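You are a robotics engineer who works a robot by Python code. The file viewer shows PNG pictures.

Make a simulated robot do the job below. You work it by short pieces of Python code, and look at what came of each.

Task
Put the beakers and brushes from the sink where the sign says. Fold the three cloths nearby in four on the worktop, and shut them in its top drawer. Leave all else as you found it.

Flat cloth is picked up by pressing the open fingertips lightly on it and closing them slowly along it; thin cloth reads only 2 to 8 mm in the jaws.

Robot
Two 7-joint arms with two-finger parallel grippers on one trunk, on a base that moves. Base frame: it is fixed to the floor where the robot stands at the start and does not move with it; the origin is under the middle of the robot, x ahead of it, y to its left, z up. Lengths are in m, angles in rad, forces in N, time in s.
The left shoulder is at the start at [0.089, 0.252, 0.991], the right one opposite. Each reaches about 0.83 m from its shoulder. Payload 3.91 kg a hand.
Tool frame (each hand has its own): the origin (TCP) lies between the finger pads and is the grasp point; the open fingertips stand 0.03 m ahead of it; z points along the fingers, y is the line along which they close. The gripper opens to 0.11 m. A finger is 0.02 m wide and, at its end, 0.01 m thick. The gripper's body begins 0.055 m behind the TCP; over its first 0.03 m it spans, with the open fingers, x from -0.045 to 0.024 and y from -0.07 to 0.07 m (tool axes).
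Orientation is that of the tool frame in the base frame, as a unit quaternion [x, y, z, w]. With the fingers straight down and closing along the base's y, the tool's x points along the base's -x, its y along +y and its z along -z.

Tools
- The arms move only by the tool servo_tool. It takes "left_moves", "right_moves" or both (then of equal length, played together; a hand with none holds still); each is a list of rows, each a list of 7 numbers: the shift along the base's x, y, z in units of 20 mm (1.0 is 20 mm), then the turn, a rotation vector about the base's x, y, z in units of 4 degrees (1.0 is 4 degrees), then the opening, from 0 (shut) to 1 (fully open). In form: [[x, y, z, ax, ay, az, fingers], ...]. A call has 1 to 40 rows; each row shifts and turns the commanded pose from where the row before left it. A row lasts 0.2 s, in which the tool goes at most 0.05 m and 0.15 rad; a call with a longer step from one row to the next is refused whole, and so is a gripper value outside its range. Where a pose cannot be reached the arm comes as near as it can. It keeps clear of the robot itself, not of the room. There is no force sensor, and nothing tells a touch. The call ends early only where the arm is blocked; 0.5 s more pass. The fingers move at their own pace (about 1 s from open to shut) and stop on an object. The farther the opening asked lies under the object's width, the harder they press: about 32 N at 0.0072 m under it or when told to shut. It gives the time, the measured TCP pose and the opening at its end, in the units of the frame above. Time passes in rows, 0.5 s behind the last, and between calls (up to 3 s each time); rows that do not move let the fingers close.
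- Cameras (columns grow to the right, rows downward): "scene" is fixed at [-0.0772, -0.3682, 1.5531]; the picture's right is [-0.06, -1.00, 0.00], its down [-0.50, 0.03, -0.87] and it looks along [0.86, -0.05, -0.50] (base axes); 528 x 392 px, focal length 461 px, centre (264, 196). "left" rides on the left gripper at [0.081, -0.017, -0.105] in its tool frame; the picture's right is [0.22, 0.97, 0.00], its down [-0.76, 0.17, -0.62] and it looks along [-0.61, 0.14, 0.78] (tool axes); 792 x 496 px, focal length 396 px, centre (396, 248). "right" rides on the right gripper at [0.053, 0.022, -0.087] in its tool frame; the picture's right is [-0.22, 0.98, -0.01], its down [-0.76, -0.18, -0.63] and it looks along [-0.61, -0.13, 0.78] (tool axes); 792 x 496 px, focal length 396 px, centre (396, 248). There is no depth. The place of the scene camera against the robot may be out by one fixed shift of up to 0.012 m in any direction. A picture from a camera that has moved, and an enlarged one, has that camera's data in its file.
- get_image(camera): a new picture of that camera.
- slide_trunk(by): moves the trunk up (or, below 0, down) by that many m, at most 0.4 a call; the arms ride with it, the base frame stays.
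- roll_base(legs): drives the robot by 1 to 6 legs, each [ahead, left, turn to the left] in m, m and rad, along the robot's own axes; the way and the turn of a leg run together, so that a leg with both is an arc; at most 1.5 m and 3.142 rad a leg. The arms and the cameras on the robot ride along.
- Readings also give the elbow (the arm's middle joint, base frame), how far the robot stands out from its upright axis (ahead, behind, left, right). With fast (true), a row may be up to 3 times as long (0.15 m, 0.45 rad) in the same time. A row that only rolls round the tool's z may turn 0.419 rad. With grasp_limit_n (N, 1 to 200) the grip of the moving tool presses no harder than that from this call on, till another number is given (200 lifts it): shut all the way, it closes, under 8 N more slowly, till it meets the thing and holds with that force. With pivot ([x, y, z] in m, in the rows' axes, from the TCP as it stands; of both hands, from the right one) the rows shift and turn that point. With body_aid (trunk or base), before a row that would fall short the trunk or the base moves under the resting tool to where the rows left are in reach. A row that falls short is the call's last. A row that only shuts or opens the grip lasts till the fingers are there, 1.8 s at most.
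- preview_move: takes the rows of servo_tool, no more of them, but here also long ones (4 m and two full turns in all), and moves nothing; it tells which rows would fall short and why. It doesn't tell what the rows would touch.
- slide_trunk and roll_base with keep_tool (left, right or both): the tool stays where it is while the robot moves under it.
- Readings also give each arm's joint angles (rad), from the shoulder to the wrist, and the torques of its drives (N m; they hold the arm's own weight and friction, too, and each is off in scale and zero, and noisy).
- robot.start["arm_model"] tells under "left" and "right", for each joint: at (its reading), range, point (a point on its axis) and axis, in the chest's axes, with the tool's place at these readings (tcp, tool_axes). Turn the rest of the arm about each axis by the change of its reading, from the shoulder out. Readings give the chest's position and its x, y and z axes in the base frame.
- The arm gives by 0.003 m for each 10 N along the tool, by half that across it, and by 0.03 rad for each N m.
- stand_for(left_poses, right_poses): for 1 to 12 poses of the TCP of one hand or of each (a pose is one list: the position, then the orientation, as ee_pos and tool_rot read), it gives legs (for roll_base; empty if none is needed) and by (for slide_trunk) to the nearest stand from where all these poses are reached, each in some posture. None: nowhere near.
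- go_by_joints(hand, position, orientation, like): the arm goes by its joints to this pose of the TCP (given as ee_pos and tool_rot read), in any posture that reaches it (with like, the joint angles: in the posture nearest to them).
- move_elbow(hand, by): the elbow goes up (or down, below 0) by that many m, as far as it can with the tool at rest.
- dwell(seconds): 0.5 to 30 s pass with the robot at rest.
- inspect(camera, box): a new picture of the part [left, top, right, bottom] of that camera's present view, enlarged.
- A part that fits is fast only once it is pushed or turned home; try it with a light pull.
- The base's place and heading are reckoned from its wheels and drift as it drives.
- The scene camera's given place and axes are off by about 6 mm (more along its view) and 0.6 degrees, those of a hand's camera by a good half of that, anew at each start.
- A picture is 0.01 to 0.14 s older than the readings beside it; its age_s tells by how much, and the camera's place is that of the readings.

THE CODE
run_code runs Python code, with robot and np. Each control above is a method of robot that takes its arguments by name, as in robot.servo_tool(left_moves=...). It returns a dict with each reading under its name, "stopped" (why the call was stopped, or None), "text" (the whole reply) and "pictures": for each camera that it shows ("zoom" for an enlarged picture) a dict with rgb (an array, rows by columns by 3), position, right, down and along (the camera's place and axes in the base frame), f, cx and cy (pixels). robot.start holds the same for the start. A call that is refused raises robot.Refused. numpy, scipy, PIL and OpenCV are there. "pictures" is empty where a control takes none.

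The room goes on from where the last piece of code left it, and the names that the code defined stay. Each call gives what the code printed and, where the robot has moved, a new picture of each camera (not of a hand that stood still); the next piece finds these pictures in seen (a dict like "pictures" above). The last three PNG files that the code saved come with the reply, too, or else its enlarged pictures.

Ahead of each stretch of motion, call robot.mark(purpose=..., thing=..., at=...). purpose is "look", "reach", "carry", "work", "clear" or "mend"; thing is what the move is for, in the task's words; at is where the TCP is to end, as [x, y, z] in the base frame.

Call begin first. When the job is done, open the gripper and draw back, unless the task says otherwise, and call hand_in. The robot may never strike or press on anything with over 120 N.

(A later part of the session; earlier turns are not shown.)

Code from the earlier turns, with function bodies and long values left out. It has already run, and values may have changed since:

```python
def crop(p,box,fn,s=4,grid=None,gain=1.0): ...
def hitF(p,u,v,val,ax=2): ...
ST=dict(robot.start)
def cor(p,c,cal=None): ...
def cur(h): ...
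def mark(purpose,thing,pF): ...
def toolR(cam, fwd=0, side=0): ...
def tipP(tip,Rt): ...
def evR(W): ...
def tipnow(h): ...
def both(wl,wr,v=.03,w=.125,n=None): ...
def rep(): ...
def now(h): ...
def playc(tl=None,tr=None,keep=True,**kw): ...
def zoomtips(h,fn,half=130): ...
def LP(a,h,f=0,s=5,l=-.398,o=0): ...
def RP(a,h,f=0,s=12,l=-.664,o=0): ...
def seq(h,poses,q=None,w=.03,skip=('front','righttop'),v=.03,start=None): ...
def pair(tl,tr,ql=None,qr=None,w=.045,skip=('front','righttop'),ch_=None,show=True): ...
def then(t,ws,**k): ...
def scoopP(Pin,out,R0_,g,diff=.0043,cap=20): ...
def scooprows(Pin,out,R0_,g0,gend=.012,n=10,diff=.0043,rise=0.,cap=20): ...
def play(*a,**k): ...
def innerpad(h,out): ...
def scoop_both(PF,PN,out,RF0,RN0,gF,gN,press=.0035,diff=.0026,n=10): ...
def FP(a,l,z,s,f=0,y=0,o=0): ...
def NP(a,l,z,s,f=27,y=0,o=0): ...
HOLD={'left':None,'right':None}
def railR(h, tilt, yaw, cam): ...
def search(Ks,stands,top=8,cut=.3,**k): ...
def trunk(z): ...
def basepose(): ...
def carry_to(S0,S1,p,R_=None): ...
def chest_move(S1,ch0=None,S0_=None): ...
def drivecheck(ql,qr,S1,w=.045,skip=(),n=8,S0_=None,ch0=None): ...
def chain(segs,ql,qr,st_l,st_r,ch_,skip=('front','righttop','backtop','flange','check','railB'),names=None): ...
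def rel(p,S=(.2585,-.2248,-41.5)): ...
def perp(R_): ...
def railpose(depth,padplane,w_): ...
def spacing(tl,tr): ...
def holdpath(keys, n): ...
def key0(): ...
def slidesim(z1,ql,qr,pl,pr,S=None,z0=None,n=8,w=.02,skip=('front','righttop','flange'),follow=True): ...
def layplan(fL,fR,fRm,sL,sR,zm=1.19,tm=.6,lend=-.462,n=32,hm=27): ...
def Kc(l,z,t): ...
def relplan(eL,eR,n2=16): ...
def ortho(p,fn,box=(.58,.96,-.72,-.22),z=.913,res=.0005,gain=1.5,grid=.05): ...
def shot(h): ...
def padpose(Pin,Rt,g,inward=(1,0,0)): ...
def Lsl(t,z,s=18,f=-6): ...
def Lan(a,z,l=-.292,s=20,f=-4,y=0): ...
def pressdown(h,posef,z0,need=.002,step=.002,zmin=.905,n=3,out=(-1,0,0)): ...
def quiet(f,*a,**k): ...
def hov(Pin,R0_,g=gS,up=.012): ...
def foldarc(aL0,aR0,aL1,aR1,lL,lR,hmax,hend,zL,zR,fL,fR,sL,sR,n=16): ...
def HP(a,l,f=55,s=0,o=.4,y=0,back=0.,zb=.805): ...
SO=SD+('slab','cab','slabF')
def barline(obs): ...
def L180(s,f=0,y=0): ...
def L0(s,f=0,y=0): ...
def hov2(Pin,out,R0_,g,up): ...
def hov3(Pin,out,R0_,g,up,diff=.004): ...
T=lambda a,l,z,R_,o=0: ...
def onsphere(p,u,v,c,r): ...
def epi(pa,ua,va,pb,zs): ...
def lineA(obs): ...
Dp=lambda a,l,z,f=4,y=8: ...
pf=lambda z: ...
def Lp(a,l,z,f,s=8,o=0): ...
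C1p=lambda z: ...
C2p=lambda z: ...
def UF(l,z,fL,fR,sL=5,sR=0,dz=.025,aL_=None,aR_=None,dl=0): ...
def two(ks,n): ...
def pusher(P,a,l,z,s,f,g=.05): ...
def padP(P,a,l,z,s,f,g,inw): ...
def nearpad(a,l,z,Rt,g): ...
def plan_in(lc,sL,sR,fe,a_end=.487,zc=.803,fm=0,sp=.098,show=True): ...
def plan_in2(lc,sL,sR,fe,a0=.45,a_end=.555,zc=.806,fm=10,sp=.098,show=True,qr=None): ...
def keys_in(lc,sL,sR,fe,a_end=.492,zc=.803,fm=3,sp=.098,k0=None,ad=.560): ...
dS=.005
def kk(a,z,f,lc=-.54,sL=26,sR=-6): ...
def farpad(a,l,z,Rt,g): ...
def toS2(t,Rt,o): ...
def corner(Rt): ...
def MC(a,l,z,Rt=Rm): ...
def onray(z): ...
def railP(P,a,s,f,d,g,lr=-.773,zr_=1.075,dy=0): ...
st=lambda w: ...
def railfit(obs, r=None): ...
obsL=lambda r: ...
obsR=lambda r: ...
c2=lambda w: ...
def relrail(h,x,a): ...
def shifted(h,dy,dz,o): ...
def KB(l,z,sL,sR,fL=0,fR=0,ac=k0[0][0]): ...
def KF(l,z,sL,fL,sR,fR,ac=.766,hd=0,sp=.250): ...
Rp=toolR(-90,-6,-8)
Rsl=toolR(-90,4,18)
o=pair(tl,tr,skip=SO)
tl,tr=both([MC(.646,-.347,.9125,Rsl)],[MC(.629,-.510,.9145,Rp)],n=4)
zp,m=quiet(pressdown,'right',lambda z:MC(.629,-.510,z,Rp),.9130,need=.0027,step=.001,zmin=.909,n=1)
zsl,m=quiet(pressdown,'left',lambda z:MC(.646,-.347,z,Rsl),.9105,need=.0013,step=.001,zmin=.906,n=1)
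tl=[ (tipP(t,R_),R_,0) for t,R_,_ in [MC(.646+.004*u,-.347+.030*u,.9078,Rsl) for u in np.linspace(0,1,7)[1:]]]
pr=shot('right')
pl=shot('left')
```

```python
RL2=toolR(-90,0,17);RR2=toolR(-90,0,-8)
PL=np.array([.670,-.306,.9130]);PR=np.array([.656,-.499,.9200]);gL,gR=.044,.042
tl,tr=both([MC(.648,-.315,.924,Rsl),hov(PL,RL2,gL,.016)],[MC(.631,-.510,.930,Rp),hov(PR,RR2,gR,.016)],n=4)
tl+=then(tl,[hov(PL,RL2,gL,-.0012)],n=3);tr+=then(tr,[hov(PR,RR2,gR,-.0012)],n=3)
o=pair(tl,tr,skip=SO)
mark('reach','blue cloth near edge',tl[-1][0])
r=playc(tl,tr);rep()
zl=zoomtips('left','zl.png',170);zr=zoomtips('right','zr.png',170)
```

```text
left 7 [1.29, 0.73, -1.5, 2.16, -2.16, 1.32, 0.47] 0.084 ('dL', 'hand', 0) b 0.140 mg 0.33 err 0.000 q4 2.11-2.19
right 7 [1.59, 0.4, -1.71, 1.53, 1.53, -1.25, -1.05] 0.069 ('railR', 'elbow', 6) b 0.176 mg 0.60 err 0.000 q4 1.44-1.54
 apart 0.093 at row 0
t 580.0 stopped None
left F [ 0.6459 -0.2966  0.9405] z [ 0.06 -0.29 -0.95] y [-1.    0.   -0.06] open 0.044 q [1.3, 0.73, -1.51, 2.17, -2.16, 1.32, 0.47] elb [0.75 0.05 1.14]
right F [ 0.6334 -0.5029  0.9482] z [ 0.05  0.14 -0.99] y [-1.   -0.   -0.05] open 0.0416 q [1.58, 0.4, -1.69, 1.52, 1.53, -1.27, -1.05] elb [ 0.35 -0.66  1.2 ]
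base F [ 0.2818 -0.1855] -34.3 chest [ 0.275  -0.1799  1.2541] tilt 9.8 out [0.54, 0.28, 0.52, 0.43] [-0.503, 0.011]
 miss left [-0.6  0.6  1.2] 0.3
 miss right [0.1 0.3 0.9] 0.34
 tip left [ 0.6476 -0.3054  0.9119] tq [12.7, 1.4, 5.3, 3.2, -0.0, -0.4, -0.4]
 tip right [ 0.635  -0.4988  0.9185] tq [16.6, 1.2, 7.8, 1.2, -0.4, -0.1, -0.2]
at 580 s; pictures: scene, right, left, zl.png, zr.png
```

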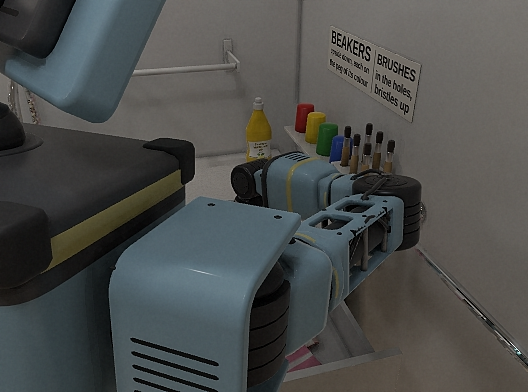

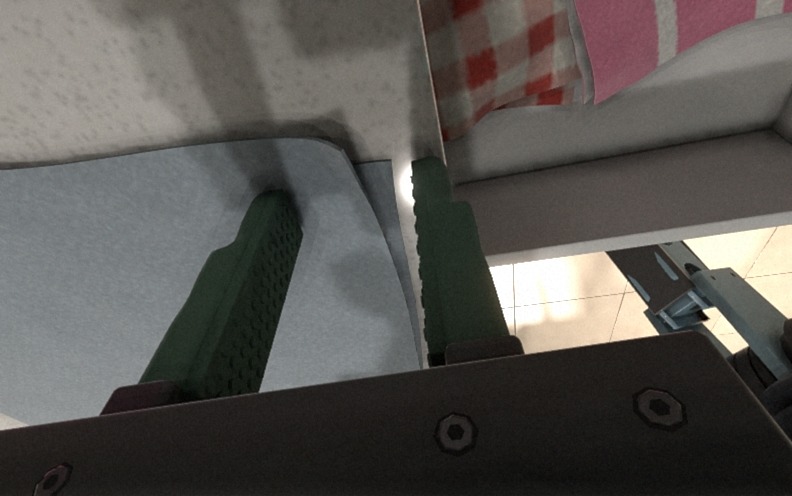

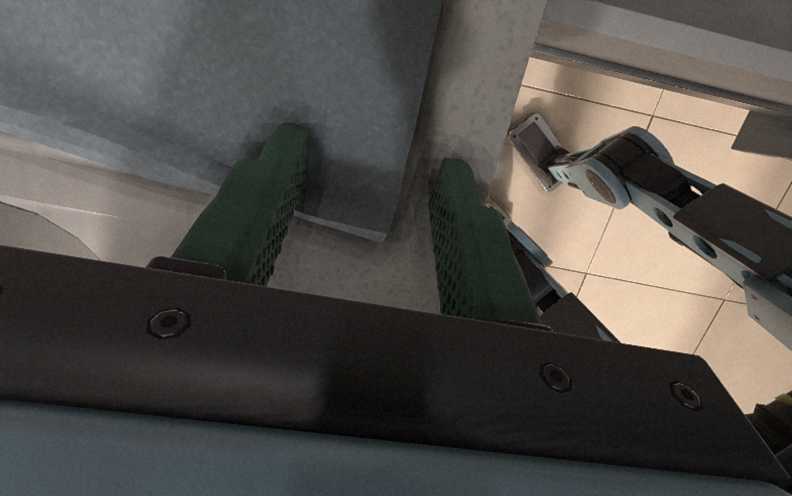

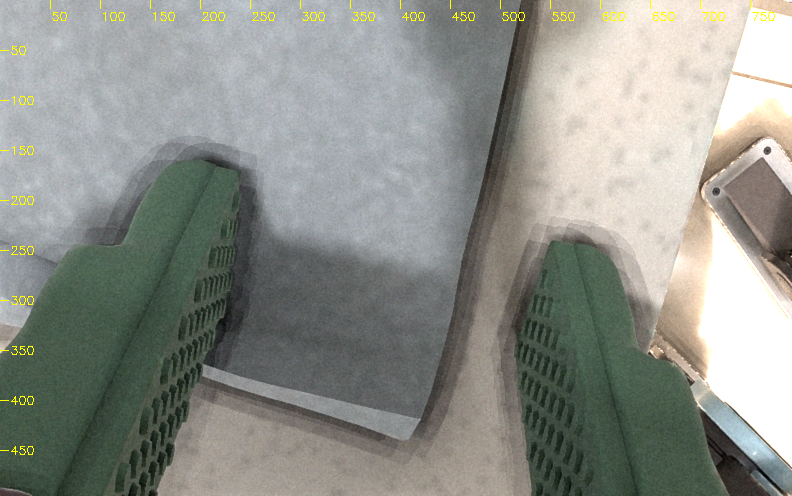

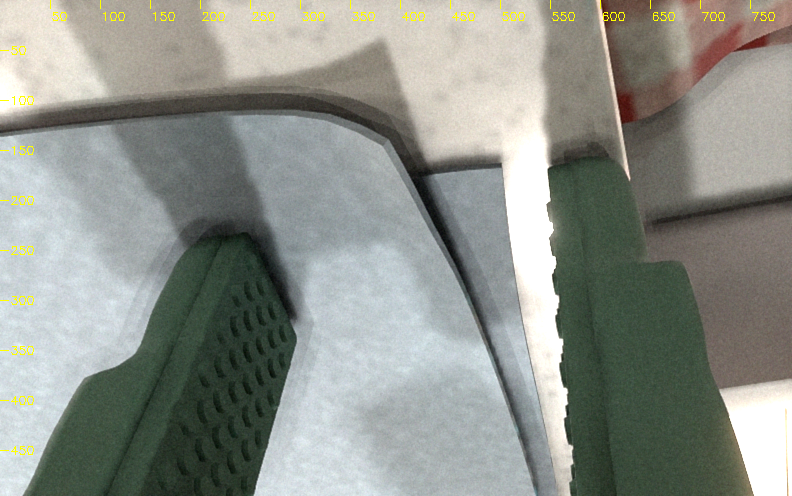

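```python
PR[2]=.9196
tl,tr=scoop_both(PL,PR,(-1,0,0),RL2,RR2,gL,gR,press=.0027)
mark('work','blue cloth near edge',tl[-1][0])
r=playc(tl,tr);rep()
zl=zoomtips('left','zl.png',150);zr=zoomtips('right','zr.png',150)
```

```text
t 583.0 stopped None
left F [ 0.6559 -0.2963  0.9408] z [ 0.2  -0.29 -0.93] y [-0.98  0.   -0.21] open 0.0032 q [1.31, 0.71, -1.55, 2.2, -2.33, 1.4, 0.52] elb [0.75 0.04 1.14]
right F [ 0.643  -0.503   0.9485] z [ 0.22  0.14 -0.97] y [-0.98 -0.   -0.22] open 0.0029 q [1.58, 0.46, -1.7, 1.61, 1.41, -1.12, -1.0] elb [ 0.34 -0.67  1.2 ]
base F [ 0.2818 -0.1854] -34.3 chest [ 0.2739 -0.1793  1.2537] tilt 9.8 out [0.53, 0.28, 0.51, 0.44] [-0.503, 0.011]
 miss left [-4.   0.9  2.9] 0.28
 miss right [-2.6  0.1  3. ] 0.29
 tip left [ 0.662  -0.3051  0.9128] tq [13.2, 3.1, 4.6, 0.8, -0.7, -0.0, -0.3]
 tip right [ 0.6495 -0.4988  0.9195] tq [15.3, 0.2, 7.0, 0.7, -0.7, 0.5, -0.1]
at 583 s; pictures: scene, right, left, zl.png, zr.png
```

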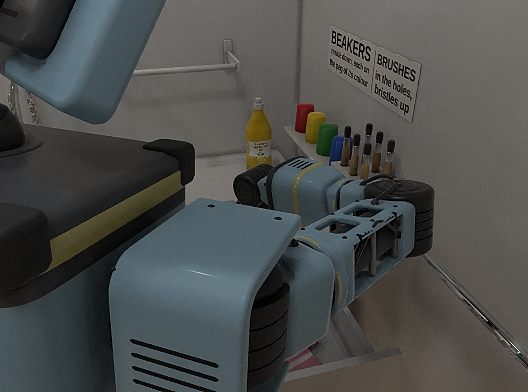

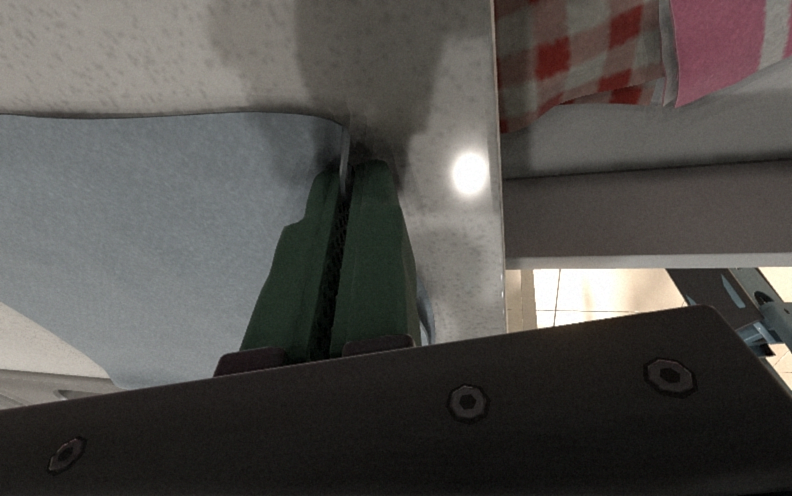

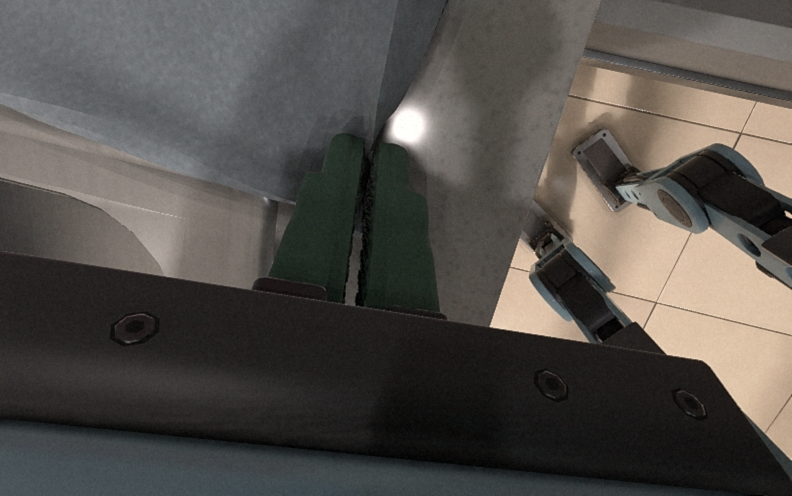

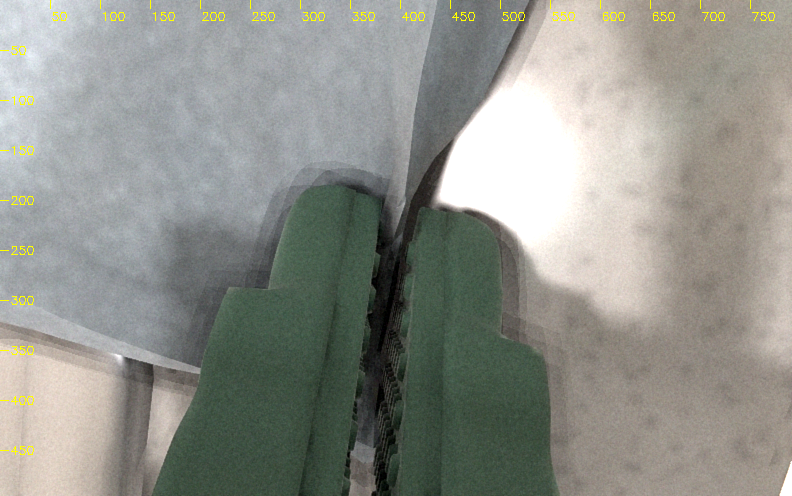

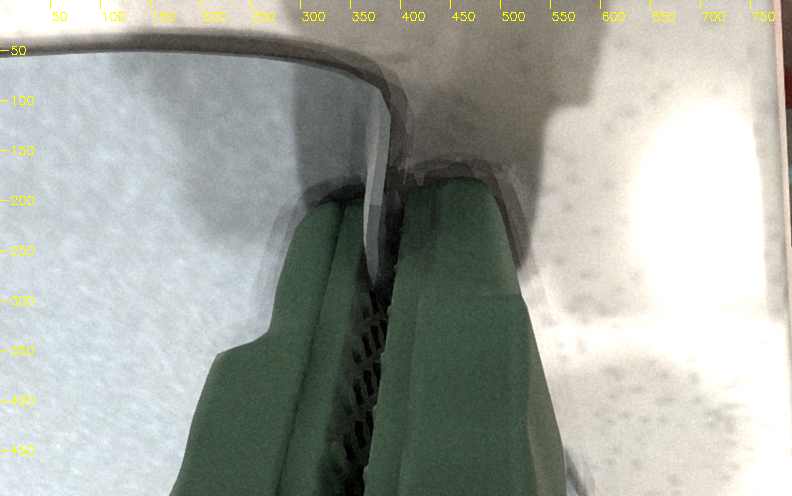

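```python
wl=[T(.652,-.309,.930,toolR(-90,8,17)),T(.622,-.317,.950,toolR(-90,3,16)),T(.630,-.320,.985,toolR(-90,2,15)),T(.682,-.322,1.014,toolR(-90,7,15)),T(.745,-.324,1.014,toolR(-90,13,15))]
wr=[T(.639,-.502,.936,toolR(-90,8,-8)),T(.609,-.510,.956,toolR(-90,3,-8)),T(.617,-.513,.991,toolR(-90,3,-8)),T(.670,-.515,1.020,toolR(-90,10,-7)),T(.734,-.517,1.020,toolR(-90,20,-6))]
tl,tr=both(wl,wr,n=14);o=pair(tl,tr,skip=SO);print(spacing(tl,tr))
if o['right']['d']>.015 and o['dd']>.02:
    mark('work','blue cloth',tl[-1][0])
    r=playc(tl,tr);rep()
    pr=shot('right');ortho(pr,'r.png',box=(.66,.96,-.62,-.30),z=.918,res=.0004)
    pl=shot('left');ortho(pl,'l.png',box=(.66,.96,-.50,-.24),z=.912,res=.0004)
```

```text
left 14 [1.52, 0.72, -1.4, 2.03, -2.0, 1.48, 0.28] 0.092 ('dL', 'hand', 0) b 0.129 mg 0.29 err 0.000 q4 2.03-2.22
right 14 [1.72, 0.34, -1.61, 1.39, 1.49, -1.17, -1.12] 0.064 ('railR', 'elbow', 0) b 0.172 mg 0.64 err 0.000 q4 1.39-1.66
 apart 0.100 at row 13
(np.float64(0.1934), np.float64(0.1936))
t 586.3 stopped None
left F [ 0.7382 -0.3163  1.0425] z [ 0.22 -0.26 -0.94] y [-0.97 -0.   -0.23] open 0.0032 q [1.51, 0.73, -1.39, 2.04, -2.0, 1.48, 0.28] elb [0.76 0.03 1.2 ]
right F [ 0.7231 -0.5205  1.0477] z [ 0.34  0.1  -0.94] y [-0.94 -0.   -0.34] open 0.0027 q [1.7, 0.34, -1.59, 1.4, 1.48, -1.18, -1.12] elb [ 0.37 -0.65  1.24]
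base F [ 0.2818 -0.1854] -34.3 chest [ 0.2752 -0.1803  1.2539] tilt 9.8 out [0.6, 0.28, 0.52, 0.4] [-0.503, 0.011]
 miss left [-0.3 -0.1  0.3] 0.26
 miss right [-0.7 -0.3 -0.3] 0.36
 tip left [ 0.7448 -0.3242  1.0143] tq [16.5, -0.0, 7.2, 1.7, -0.2, -0.4, -0.3]
 tip right [ 0.7333 -0.5175  1.0196] tq [19.2, 0.2, 9.0, 1.0, -0.1, 0.3, -0.0]
at 587 s; pictures: scene, right, left, r.png, l.png
```

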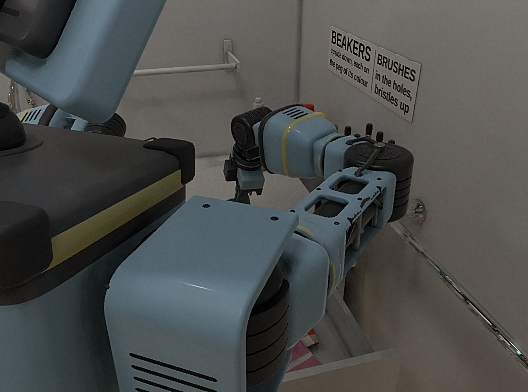

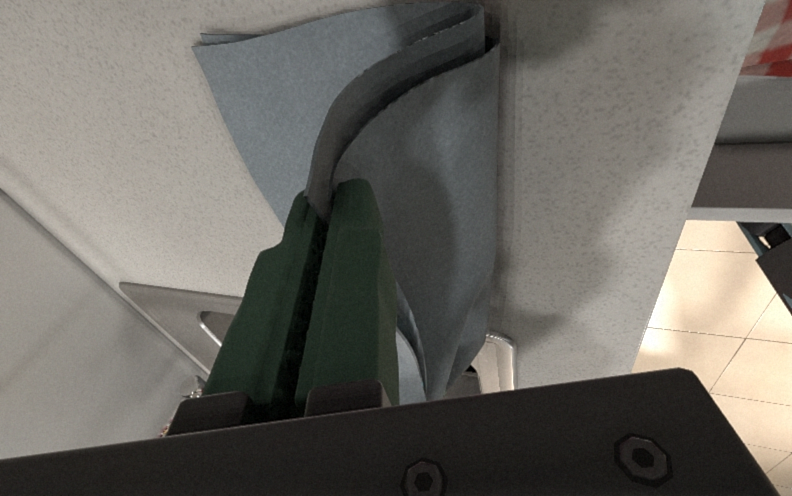

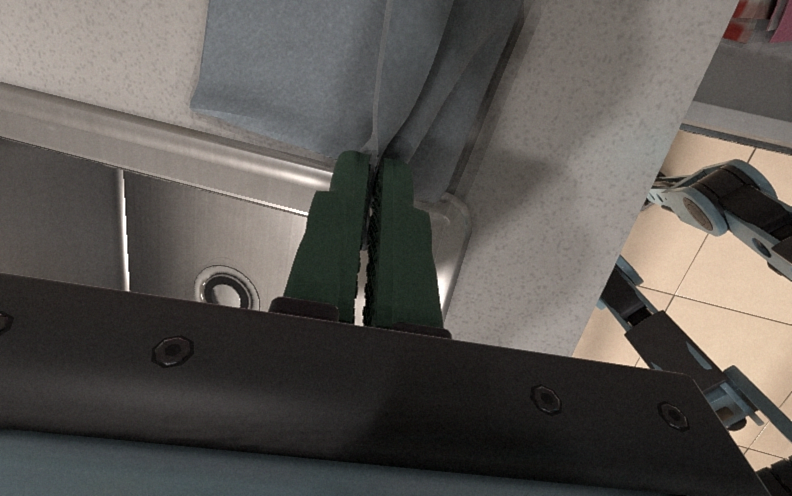

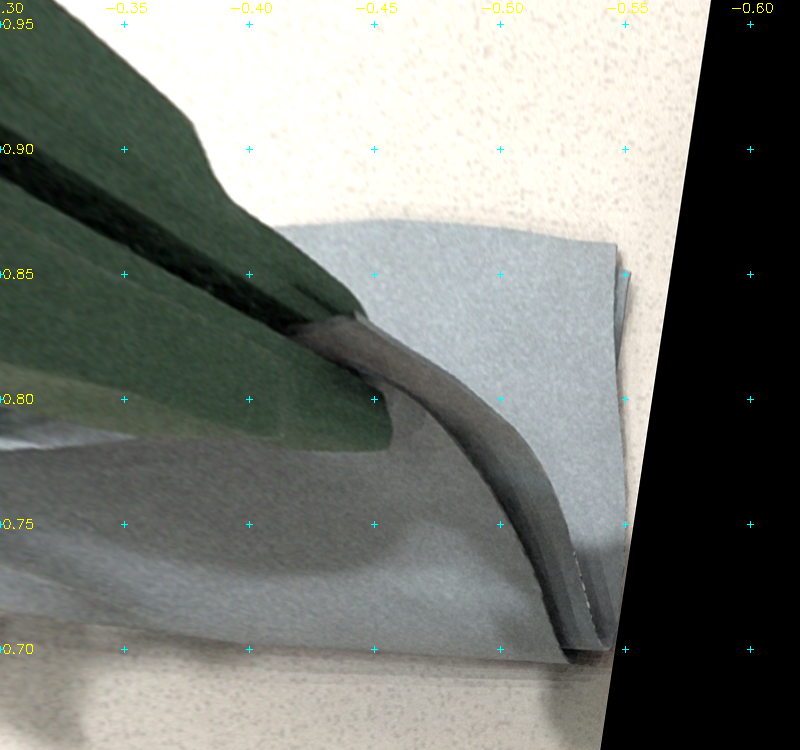

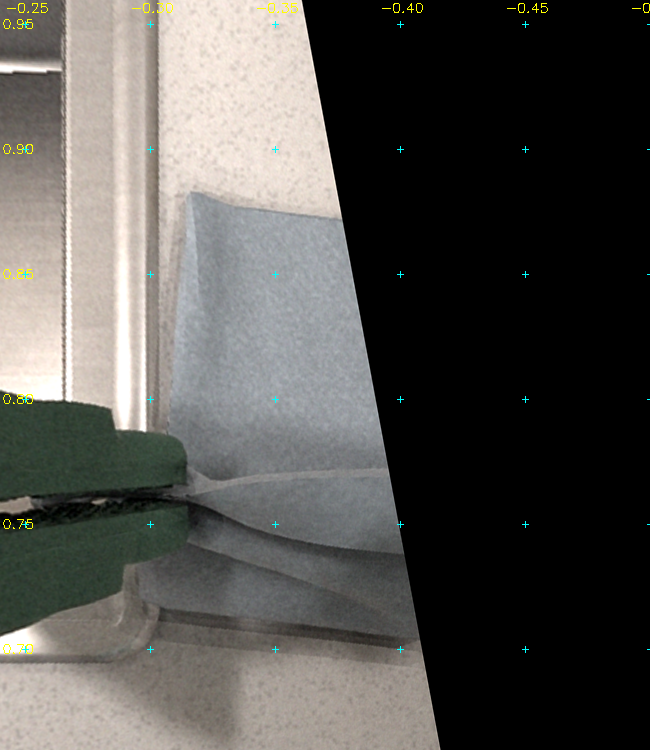

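```python
wl=[T(.787,-.329,.997,toolR(-90,18,15)),T(.828,-.335,.963,toolR(-90,22,15)),T(.850,-.337,.930,toolR(-90,24,15))]
wr=[T(.773,-.522,1.003,toolR(-90,27,-6)),T(.812,-.528,.969,toolR(-90,32,-6)),T(.833,-.530,.936,toolR(-90,35,-6))]
tl,tr=both(wl,wr,n=8);o=pair(tl,tr,skip=SO);print(spacing(tl,tr))
if o['right']['d']>.015 and o['dd']>.02:
    r=playc(tl,tr);rep()
    pr=shot('right');ortho(pr,'r.png',box=(.66,.92,-.62,-.30),z=.921,res=.0004)
    pl=shot('left');ortho(pl,'l.png',box=(.66,.92,-.50,-.24),z=.915,res=.0004)
```

```text
left 8 [1.41, 0.69, -1.5, 1.73, -2.29, 1.25, 0.11] 0.104 ('tap1', 'fore', 7) b 0.182 mg 0.50 err 0.000 q4 1.73-2.01
right 8 [1.51, 0.14, -1.58, 0.97, 1.35, -0.78, -1.33] 0.080 ('block', 'fore', 6) b 0.153 mg 0.55 err 0.000 q4 0.97-1.38
 apart 0.100 at row 0
(np.float64(0.1934), np.float64(0.1938))
t 589.3 stopped None
left F [ 0.8377 -0.3291  0.9567] z [ 0.39 -0.26 -0.88] y [-0.91  0.   -0.41] open 0.003 q [1.42, 0.69, -1.51, 1.73, -2.29, 1.24, 0.11] elb [0.76 0.03 1.16]
right F [ 0.8153 -0.5332  0.9609] z [ 0.57  0.1  -0.82] y [-0.82  0.   -0.57] open 0.0027 q [1.51, 0.15, -1.58, 0.98, 1.35, -0.78, -1.33] elb [ 0.41 -0.6   1.17]
base F [ 0.2818 -0.1854] -34.3 chest [ 0.2752 -0.1802  1.2541] tilt 9.8 out [0.67, 0.28, 0.51, 0.34] [-0.503, 0.011]
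 miss left [-0.5  0.2  0.2] 0.19
 miss right [-0.6 -0.1  0.5] 0.18
 tip left [ 0.8495 -0.3369  0.9303] tq [18.1, 1.3, 7.0, 2.2, -0.4, -0.4, -0.4]
 tip right [ 0.8324 -0.5302  0.9364] tq [20.6, -0.6, 7.4, 1.8, -0.1, 0.5, -0.1]
at 589 s; pictures: scene, right, left, r.png, l.png
```

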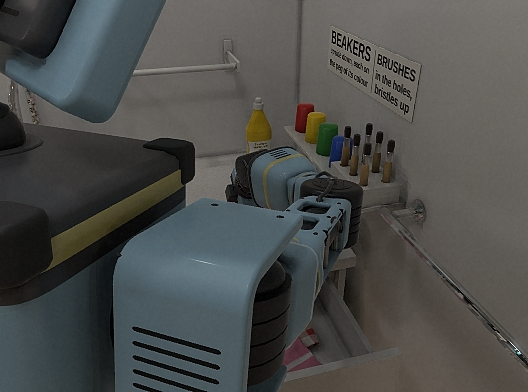

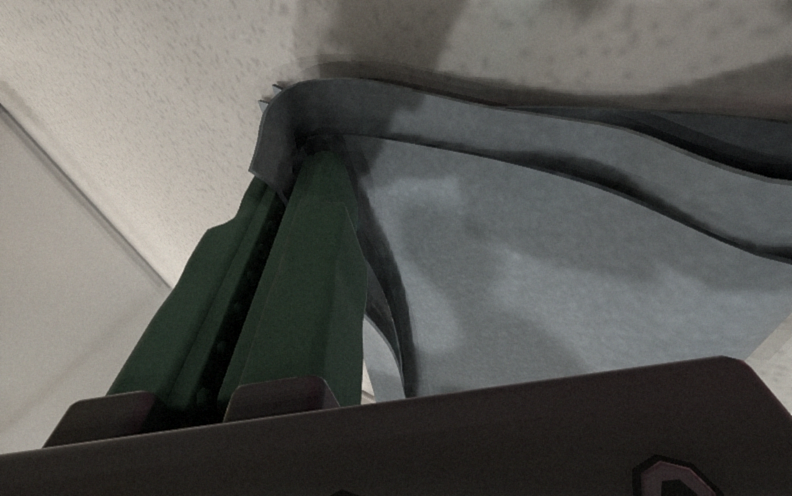

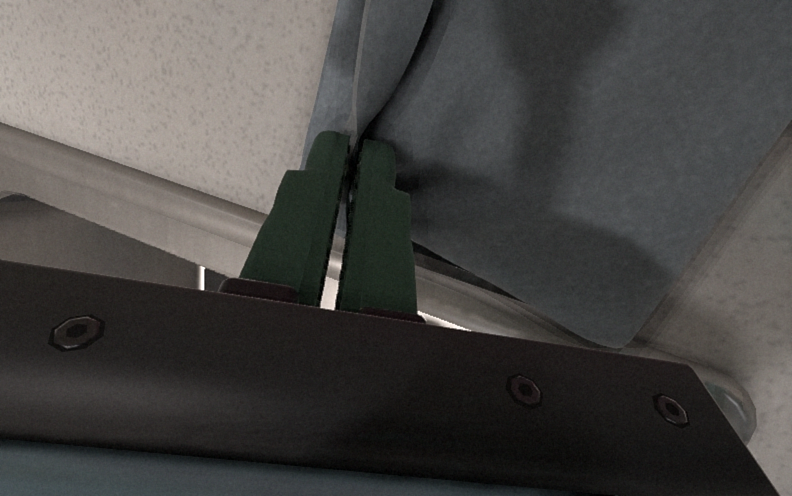

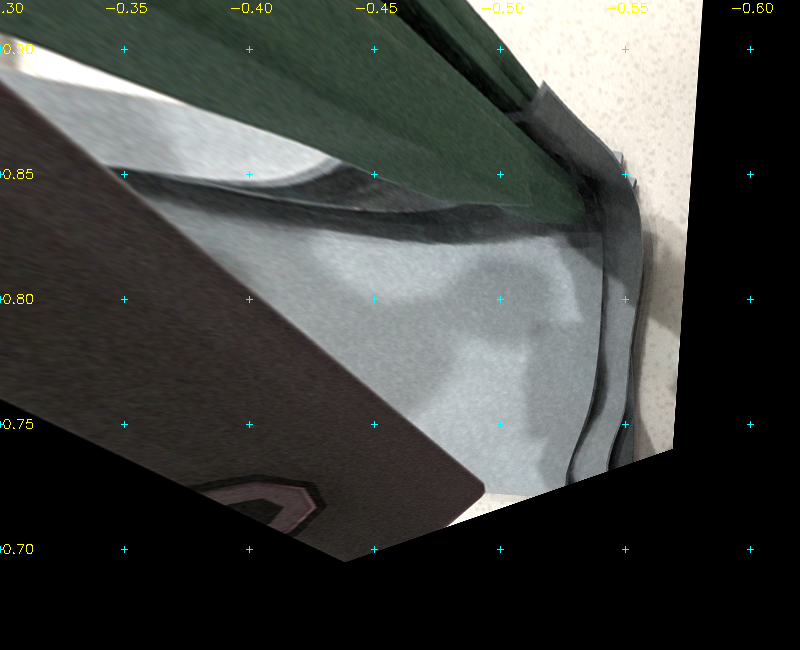

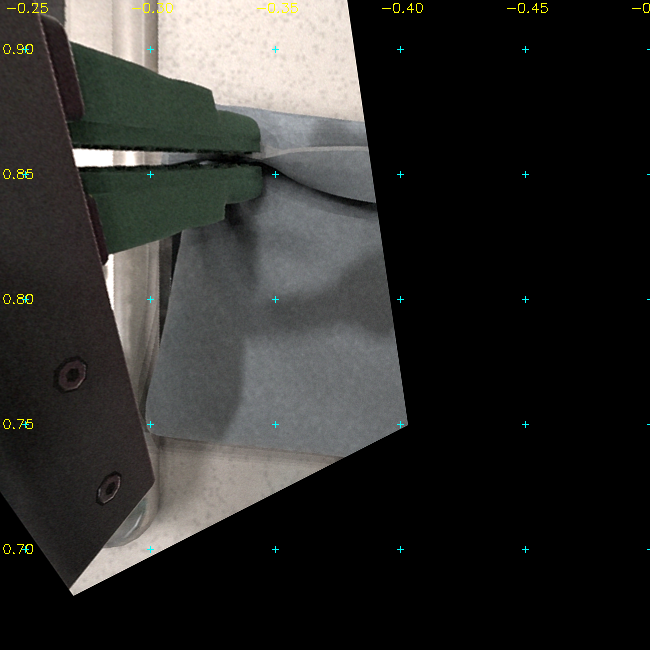

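```python
gO=.0275
tl,tr=both([nearpad(.849,-.337,.9295,toolR(-90,22,15),gO)],[nearpad(.832,-.530,.9355,toolR(-90,34,-6),gO)],n=3)
RL2=toolR(-90,0,14);RR2=toolR(-90,0,-8)
PL=np.array([.780,-.328,.9150]);PR=np.array([.761,-.503,.9225]);gL=gR=.050
tl+=then(tl,[nearpad(.880,-.341,.930,toolR(-90,22,15),gO),nearpad(.883,-.341,.953,toolR(-90,22,15),gO),T(.85,-.335,.99,toolR(-90,16,15),.33),T(.785,-.33,.99,toolR(-90,5,14),.42),hov3(PL,(-1,0,0),RL2,gL,.05,dS)],n=14)
tr+=then(tr,[nearpad(.862,-.526,.936,toolR(-90,37,-6),gO),nearpad(.864,-.526,.959,toolR(-90,37,-6),gO),T(.828,-.518,.996,toolR(-90,26,-7),.33),T(.765,-.506,.996,toolR(-90,10,-8),.42),hov3(PR,(-1,0,0),RR2,gR,.05,dS)],n=14)
o=pair(tl,tr,skip=SO)
if o['right']['d']>.015 and o['dd']>.02 and o['right']['err']<.002:
    mark('clear','blue cloth',tl[-1][0])
    r=playc(tl,tr);rep()
    pr=shot('right');ortho(pr,'r.png',box=(.66,.94,-.60,-.28),z=.922,res=.0004)
    pl=shot('left');ortho(pl,'l.png',box=(.66,.94,-.50,-.24),z=.915,res=.0004)
```

```text
left 17 [1.45, 0.72, -1.42, 1.88, -1.93, 1.37, 0.17] 0.084 ('tap1', 'fore', 6) b 0.207 mg 0.60 err 0.000 q4 1.56-1.88
right 17 [1.63, 0.13, -1.58, 1.04, 1.6, -1.36, -1.28] 0.083 ('block', 'fore', 0) b 0.138 mg 0.38 err 0.000 q4 0.67-1.04
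 apart 0.082 at row 16
t 593.3 stopped None
left F [ 0.752  -0.321   0.9921] z [ 0.09 -0.25 -0.97] y [-1.    0.01 -0.1 ] open 0.0502 q [1.45, 0.72, -1.42, 1.89, -1.93, 1.36, 0.17] elb [0.76 0.03 1.18]
right F [ 0.733  -0.5072  0.9999] z [ 0.09  0.14 -0.99] y [-1.    0.   -0.09] open 0.0498 q [1.64, 0.14, -1.6, 1.04, 1.61, -1.35, -1.28] elb [ 0.42 -0.6   1.21]
base F [ 0.2818 -0.1854] -34.3 chest [ 0.2756 -0.1802  1.2534] tilt 10.0 out [0.62, 0.28, 0.52, 0.34] [-0.503, 0.011]
 miss left [-0.5 -0.2  0.4] 0.43
 miss right [-0.4  0.   0.1] 0.27
 tip left [ 0.7547 -0.3283  0.9631] tq [16.4, 0.7, 7.4, 1.9, 0.0, -0.5, -0.4]
 tip right [ 0.7357 -0.5028  0.9703] tq [19.4, -1.0, 7.4, 1.1, 0.0, 0.1, -0.0]
at 593 s; pictures: scene, right, left, r.png, l.png
```

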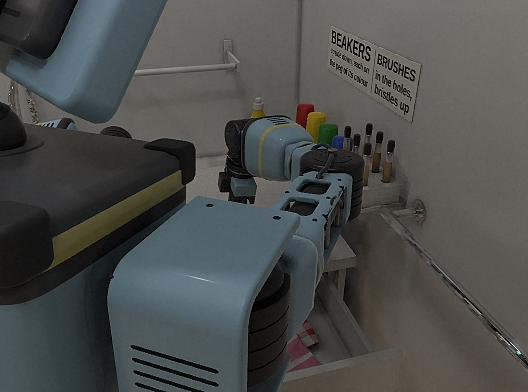

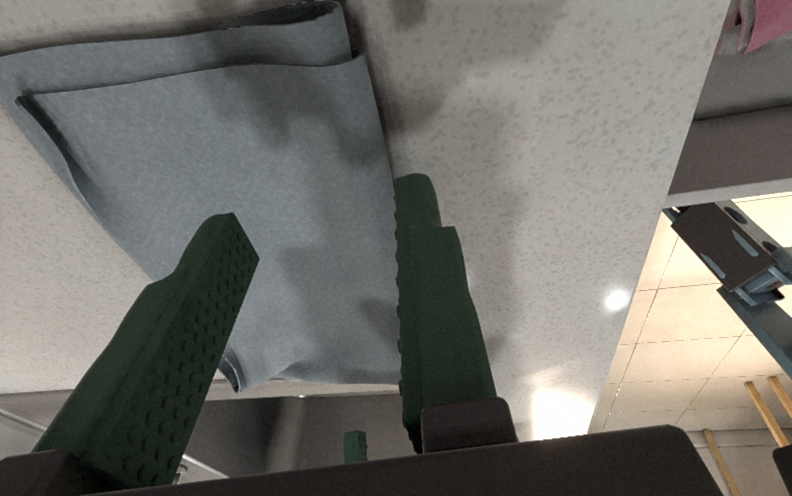

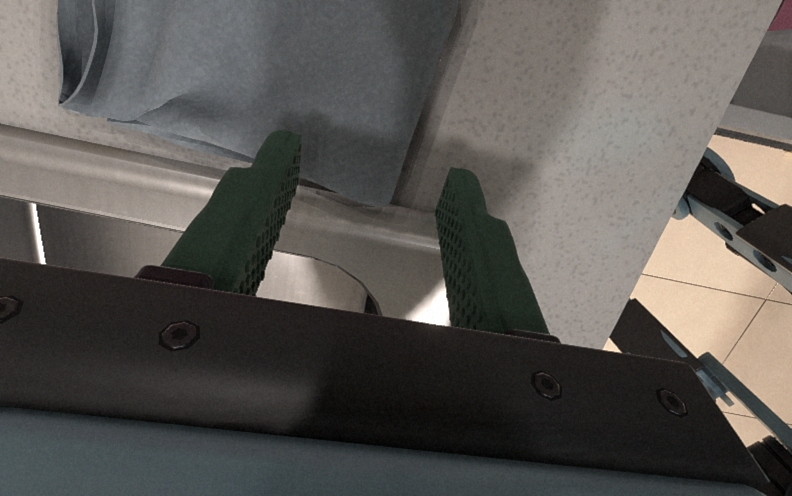

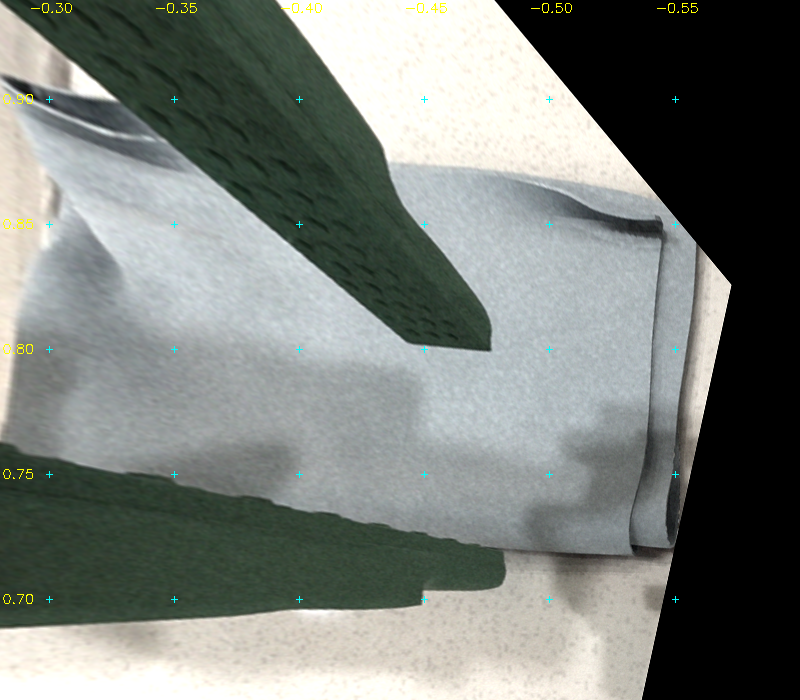

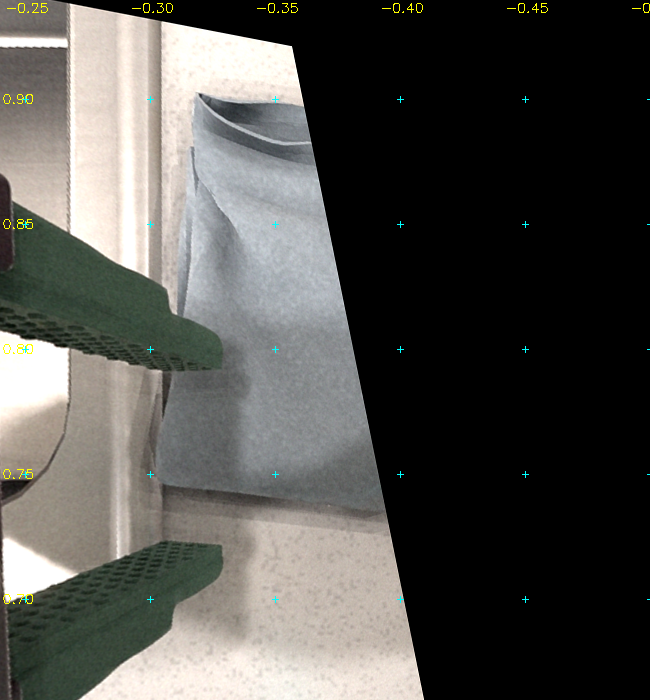

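```python
PL=np.array([.781,-.330,.9150]);PR=np.array([.760,-.510,.9225])
tl,tr=both([hov3(PL,(-1,0,0),RL2,gL,.014,dS),hov3(PL,(-1,0,0),RL2,gL,-.0015,dS)],[hov3(PR,(-1,0,0),RR2,gR,.014,dS),hov3(PR,(-1,0,0),RR2,gR,-.0015,dS)],n=5)
o=pair(tl,tr,skip=SO)
mark('reach','blue cloth spine',tl[-1][0])
r=playc(tl,tr);rep()
zl=zoomtips('left','zl.png',170);zr=zoomtips('right','zr.png',170)
```

```text
left 5 [1.37, 0.7, -1.47, 1.82, -2.01, 1.28, 0.16] 0.111 ('tap1', 'fore', 0) b 0.208 mg 0.64 err 0.000 q4 1.82-1.87
right 5 [1.57, 0.12, -1.63, 0.98, 1.58, -1.28, -1.33] 0.094 ('block', 'fore', 4) b 0.151 mg 0.52 err 0.000 q4 0.98-1.04
 apart 0.084 at row 0
t 594.7 stopped None
left F [ 0.7532 -0.3222  0.9423] z [ 0.09 -0.25 -0.96] y [-1.    0.01 -0.1 ] open 0.0501 q [1.37, 0.7, -1.46, 1.83, -2.02, 1.28, 0.15] elb [0.75 0.03 1.15]
right F [ 0.7321 -0.5147  0.9491] z [ 0.09  0.14 -0.99] y [-1.    0.   -0.09] open 0.0496 q [1.56, 0.12, -1.61, 0.98, 1.57, -1.29, -1.33] elb [ 0.42 -0.59  1.19]
base F [ 0.2818 -0.1854] -34.3 chest [ 0.2753 -0.1803  1.2535] tilt 9.9 out [0.62, 0.28, 0.51, 0.34] [-0.503, 0.011]
 miss left [-0.2  0.5  2.1] 0.56
 miss right [-0.3 -0.6  0.8] 0.27
 tip left [ 0.7559 -0.3296  0.9134] tq [14.6, 1.0, 5.8, 2.5, 0.1, -0.6, -0.4]
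 tip right [ 0.7348 -0.5104  0.9195] tq [18.4, -1.8, 6.5, 1.4, 0.2, 0.0, -0.0]
at 595 s; pictures: scene, right, left, zl.png, zr.png
```

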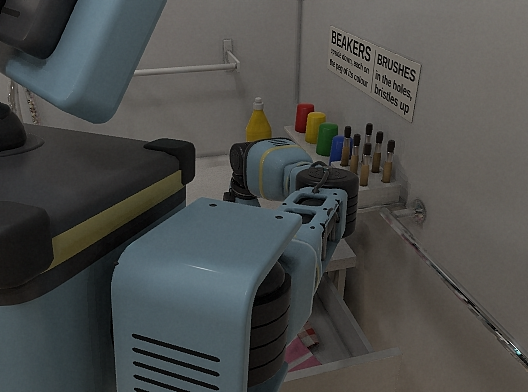

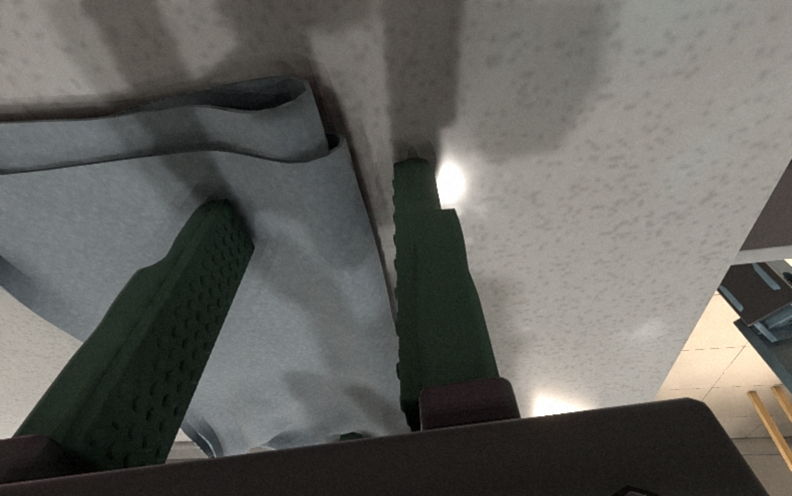

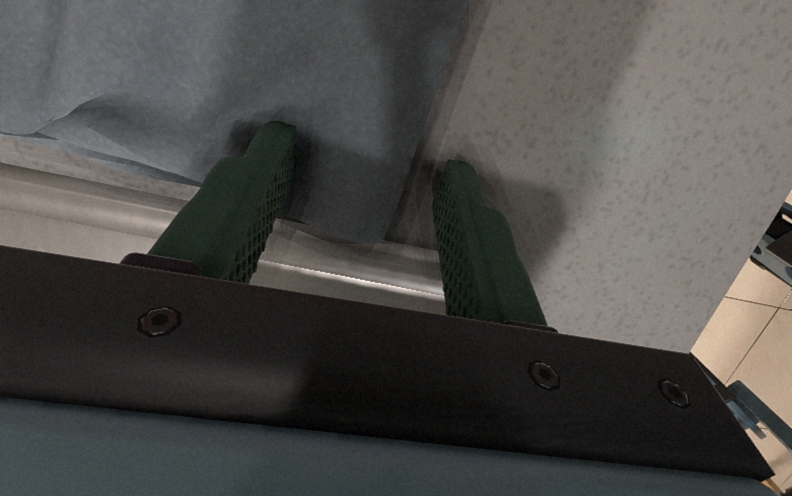

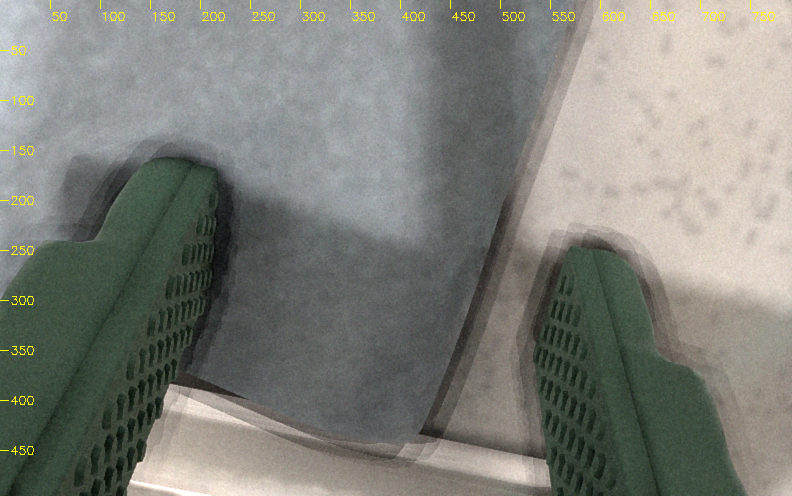

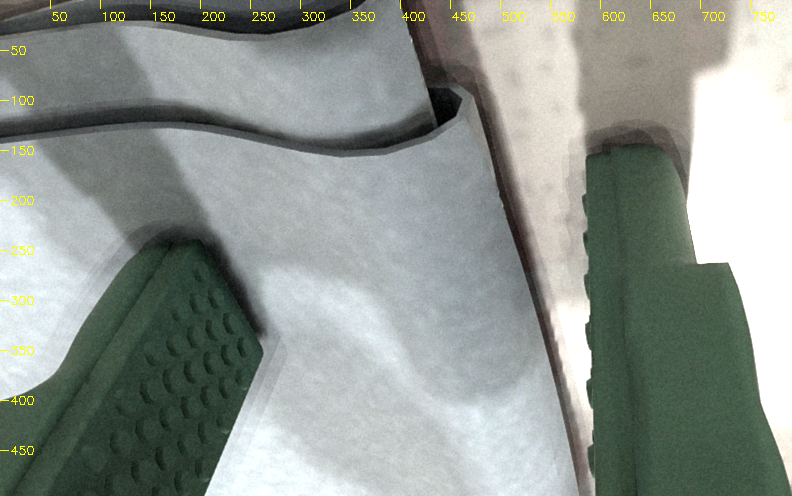

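```python
PL[2]=.9154;PR[2]=.9218
tl,tr=scoop_both(PL,PR,(-1,0,0),RL2,RR2,gL,gR,press=.0027,diff=dS)
mark('work','blue cloth spine',tl[-1][0])
r=playc(tl,tr);rep()
if min(ST['left_opening'],ST['right_opening'])>.0035:
    k0=key0();print(k0[:3]);sp=k0[2]
    ks=[k0,(k0[0]+[-.006,0,.02],k0[1],sp,toolR(-90,17,14),toolR(-90,18,-8)),(k0[0]+[-.024,-.008,.052],k0[1],sp,toolR(-90,14,14),toolR(-90,16,-7))]
    tl,tr=holdpath(ks,5)
    mark('carry','blue cloth',tl[-1][0])
    r=playc(tl,tr);rep()
zl=zoomtips('left','zl.png',200);zr=zoomtips('right','zr.png',200)
```

```text
t 602.0 stopped None
left F [ 0.7649 -0.3224  0.942 ] z [ 0.33 -0.24 -0.91] y [-0.94  0.   -0.34] open 0.0061 q [1.38, 0.68, -1.53, 1.9, -2.31, 1.34, 0.27] elb [0.75 0.03 1.15]
right F [ 0.7432 -0.5138  0.9494] z [ 0.33  0.14 -0.93] y [-0.94  0.   -0.34] open 0.0077 q [1.54, 0.24, -1.63, 1.19, 1.44, -1.03, -1.23] elb [ 0.39 -0.62  1.18]
base F [ 0.2818 -0.1855] -34.3 chest [ 0.2736 -0.1797  1.2535] tilt 9.8 out [0.62, 0.28, 0.5, 0.38] [-0.503, 0.011]
 miss left [-2.3  0.3  2.8] 0.29
 miss right [-2.9  0.4  3.3] 0.39
 tip left [ 0.7749 -0.3297  0.9147] tq [16.0, 2.3, 6.0, 1.3, -0.7, -0.4, -0.3]
 tip right [ 0.7532 -0.5096  0.9214] tq [17.4, -1.9, 7.1, 1.2, -0.4, 1.2, -0.1]
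(array([ 0.76674123, -0.42      ,  0.91503192]), np.float64(83.3455749539934), np.float64(0.1813338357836176))
t 603.5 stopped None
left F [ 0.7461 -0.3308  0.9954] z [ 0.23 -0.24 -0.94] y [-0.97  0.   -0.24] open 0.0042 q [1.46, 0.67, -1.46, 1.94, -2.1, 1.42, 0.27] elb [0.76 0.02 1.18]
right F [ 0.7234 -0.5221  0.9961] z [ 0.28  0.12 -0.95] y [-0.96  0.01 -0.28] open 0.0074 q [1.62, 0.3, -1.61, 1.3, 1.48, -1.17, -1.18] elb [ 0.38 -0.64  1.21]
base F [ 0.2818 -0.1855] -34.3 chest [ 0.2753 -0.1804  1.2538] tilt 9.9 out [0.61, 0.28, 0.5, 0.39] [-0.503, 0.011]
 miss left [-0.1 -0.2  0.1] 0.19
 miss right [-0.6 -0.4  0.4] 0.3
 tip left [ 0.7532 -0.338   0.9671] tq [17.4, 0.8, 7.2, 2.0, -0.1, -0.4, -0.3]
 tip right [ 0.7317 -0.5184  0.9675] tq [19.6, -1.0, 9.0, 1.2, -0.1, 0.2, -0.1]
at 604 s; pictures: scene, right, left, zl.png, zr.png
```

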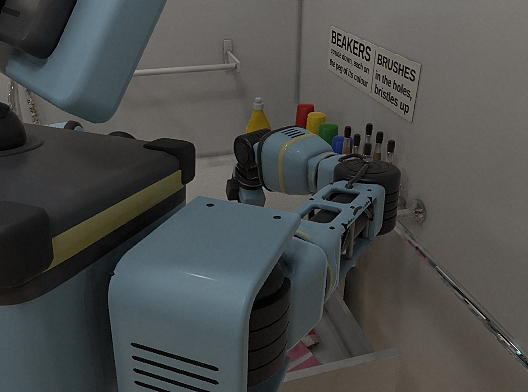

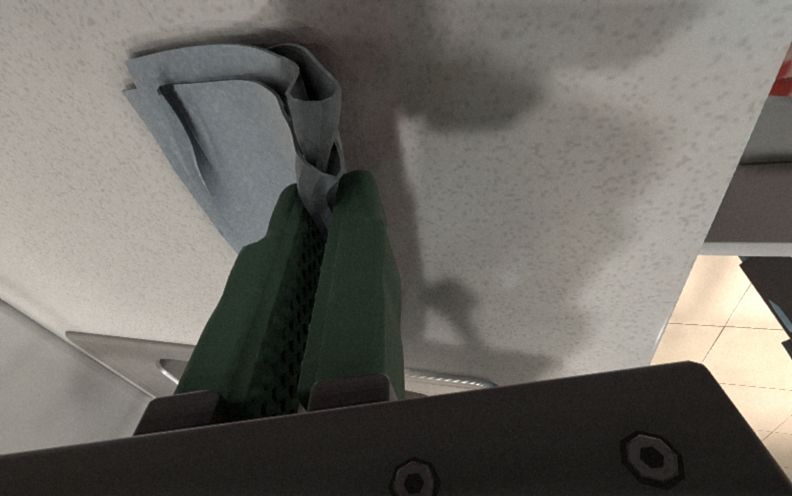

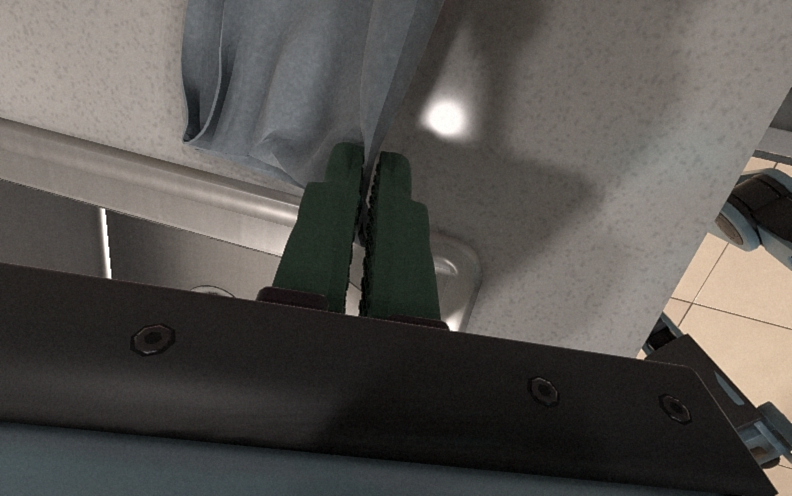

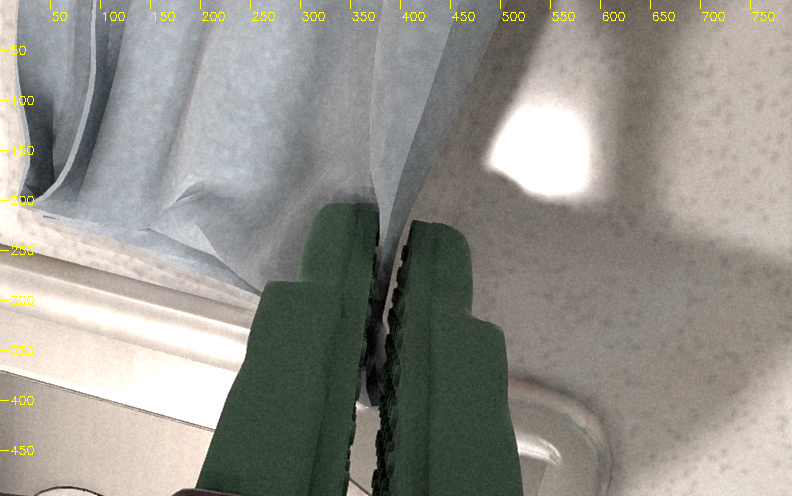

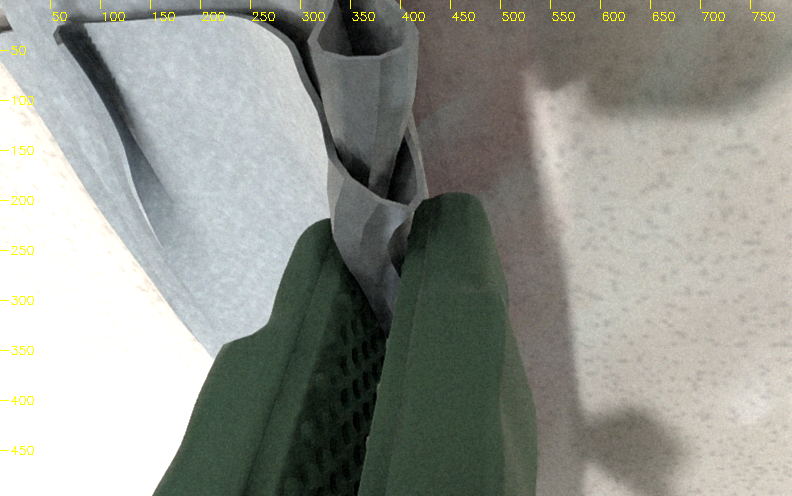

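```python
zrc=cor(zr,'right');pr=shot('right')
print('inner end',hitF(zrc,365,57,-.557,1),'outer end',hitF(zrc,385,207,-.540,1),'inner at outer end',hitF(zrc,372,190,-.540,1))
print('far corners',[hitF(pr,u,v,.92) for u,v in((160,88),(128,60),(123,90))])
z3=robot.inspect(camera='right',box=[255,85,415,255])['pictures']['zoom'];crop(z3,(0,0,z3['rgb'].shape[1],z3['rgb'].shape[0]),'z3.png',1,50,2.4)
print(ST['left_opening'],ST['right_opening'],tipnow('right'))
```

```text
inner end [ 0.719  -0.557   0.9761] outer end [ 0.7211 -0.54    0.9814] inner at outer end [ 0.7245 -0.54    0.9776]
far corners [array([ 0.8216, -0.5449,  0.92  ]), array([ 0.8281, -0.5574,  0.92  ]), array([ 0.8418, -0.5464,  0.92  ])]
0.0042 0.0074 [ 0.73166275 -0.51838737  0.96749227]
at 604 s; pictures: z3.png
```

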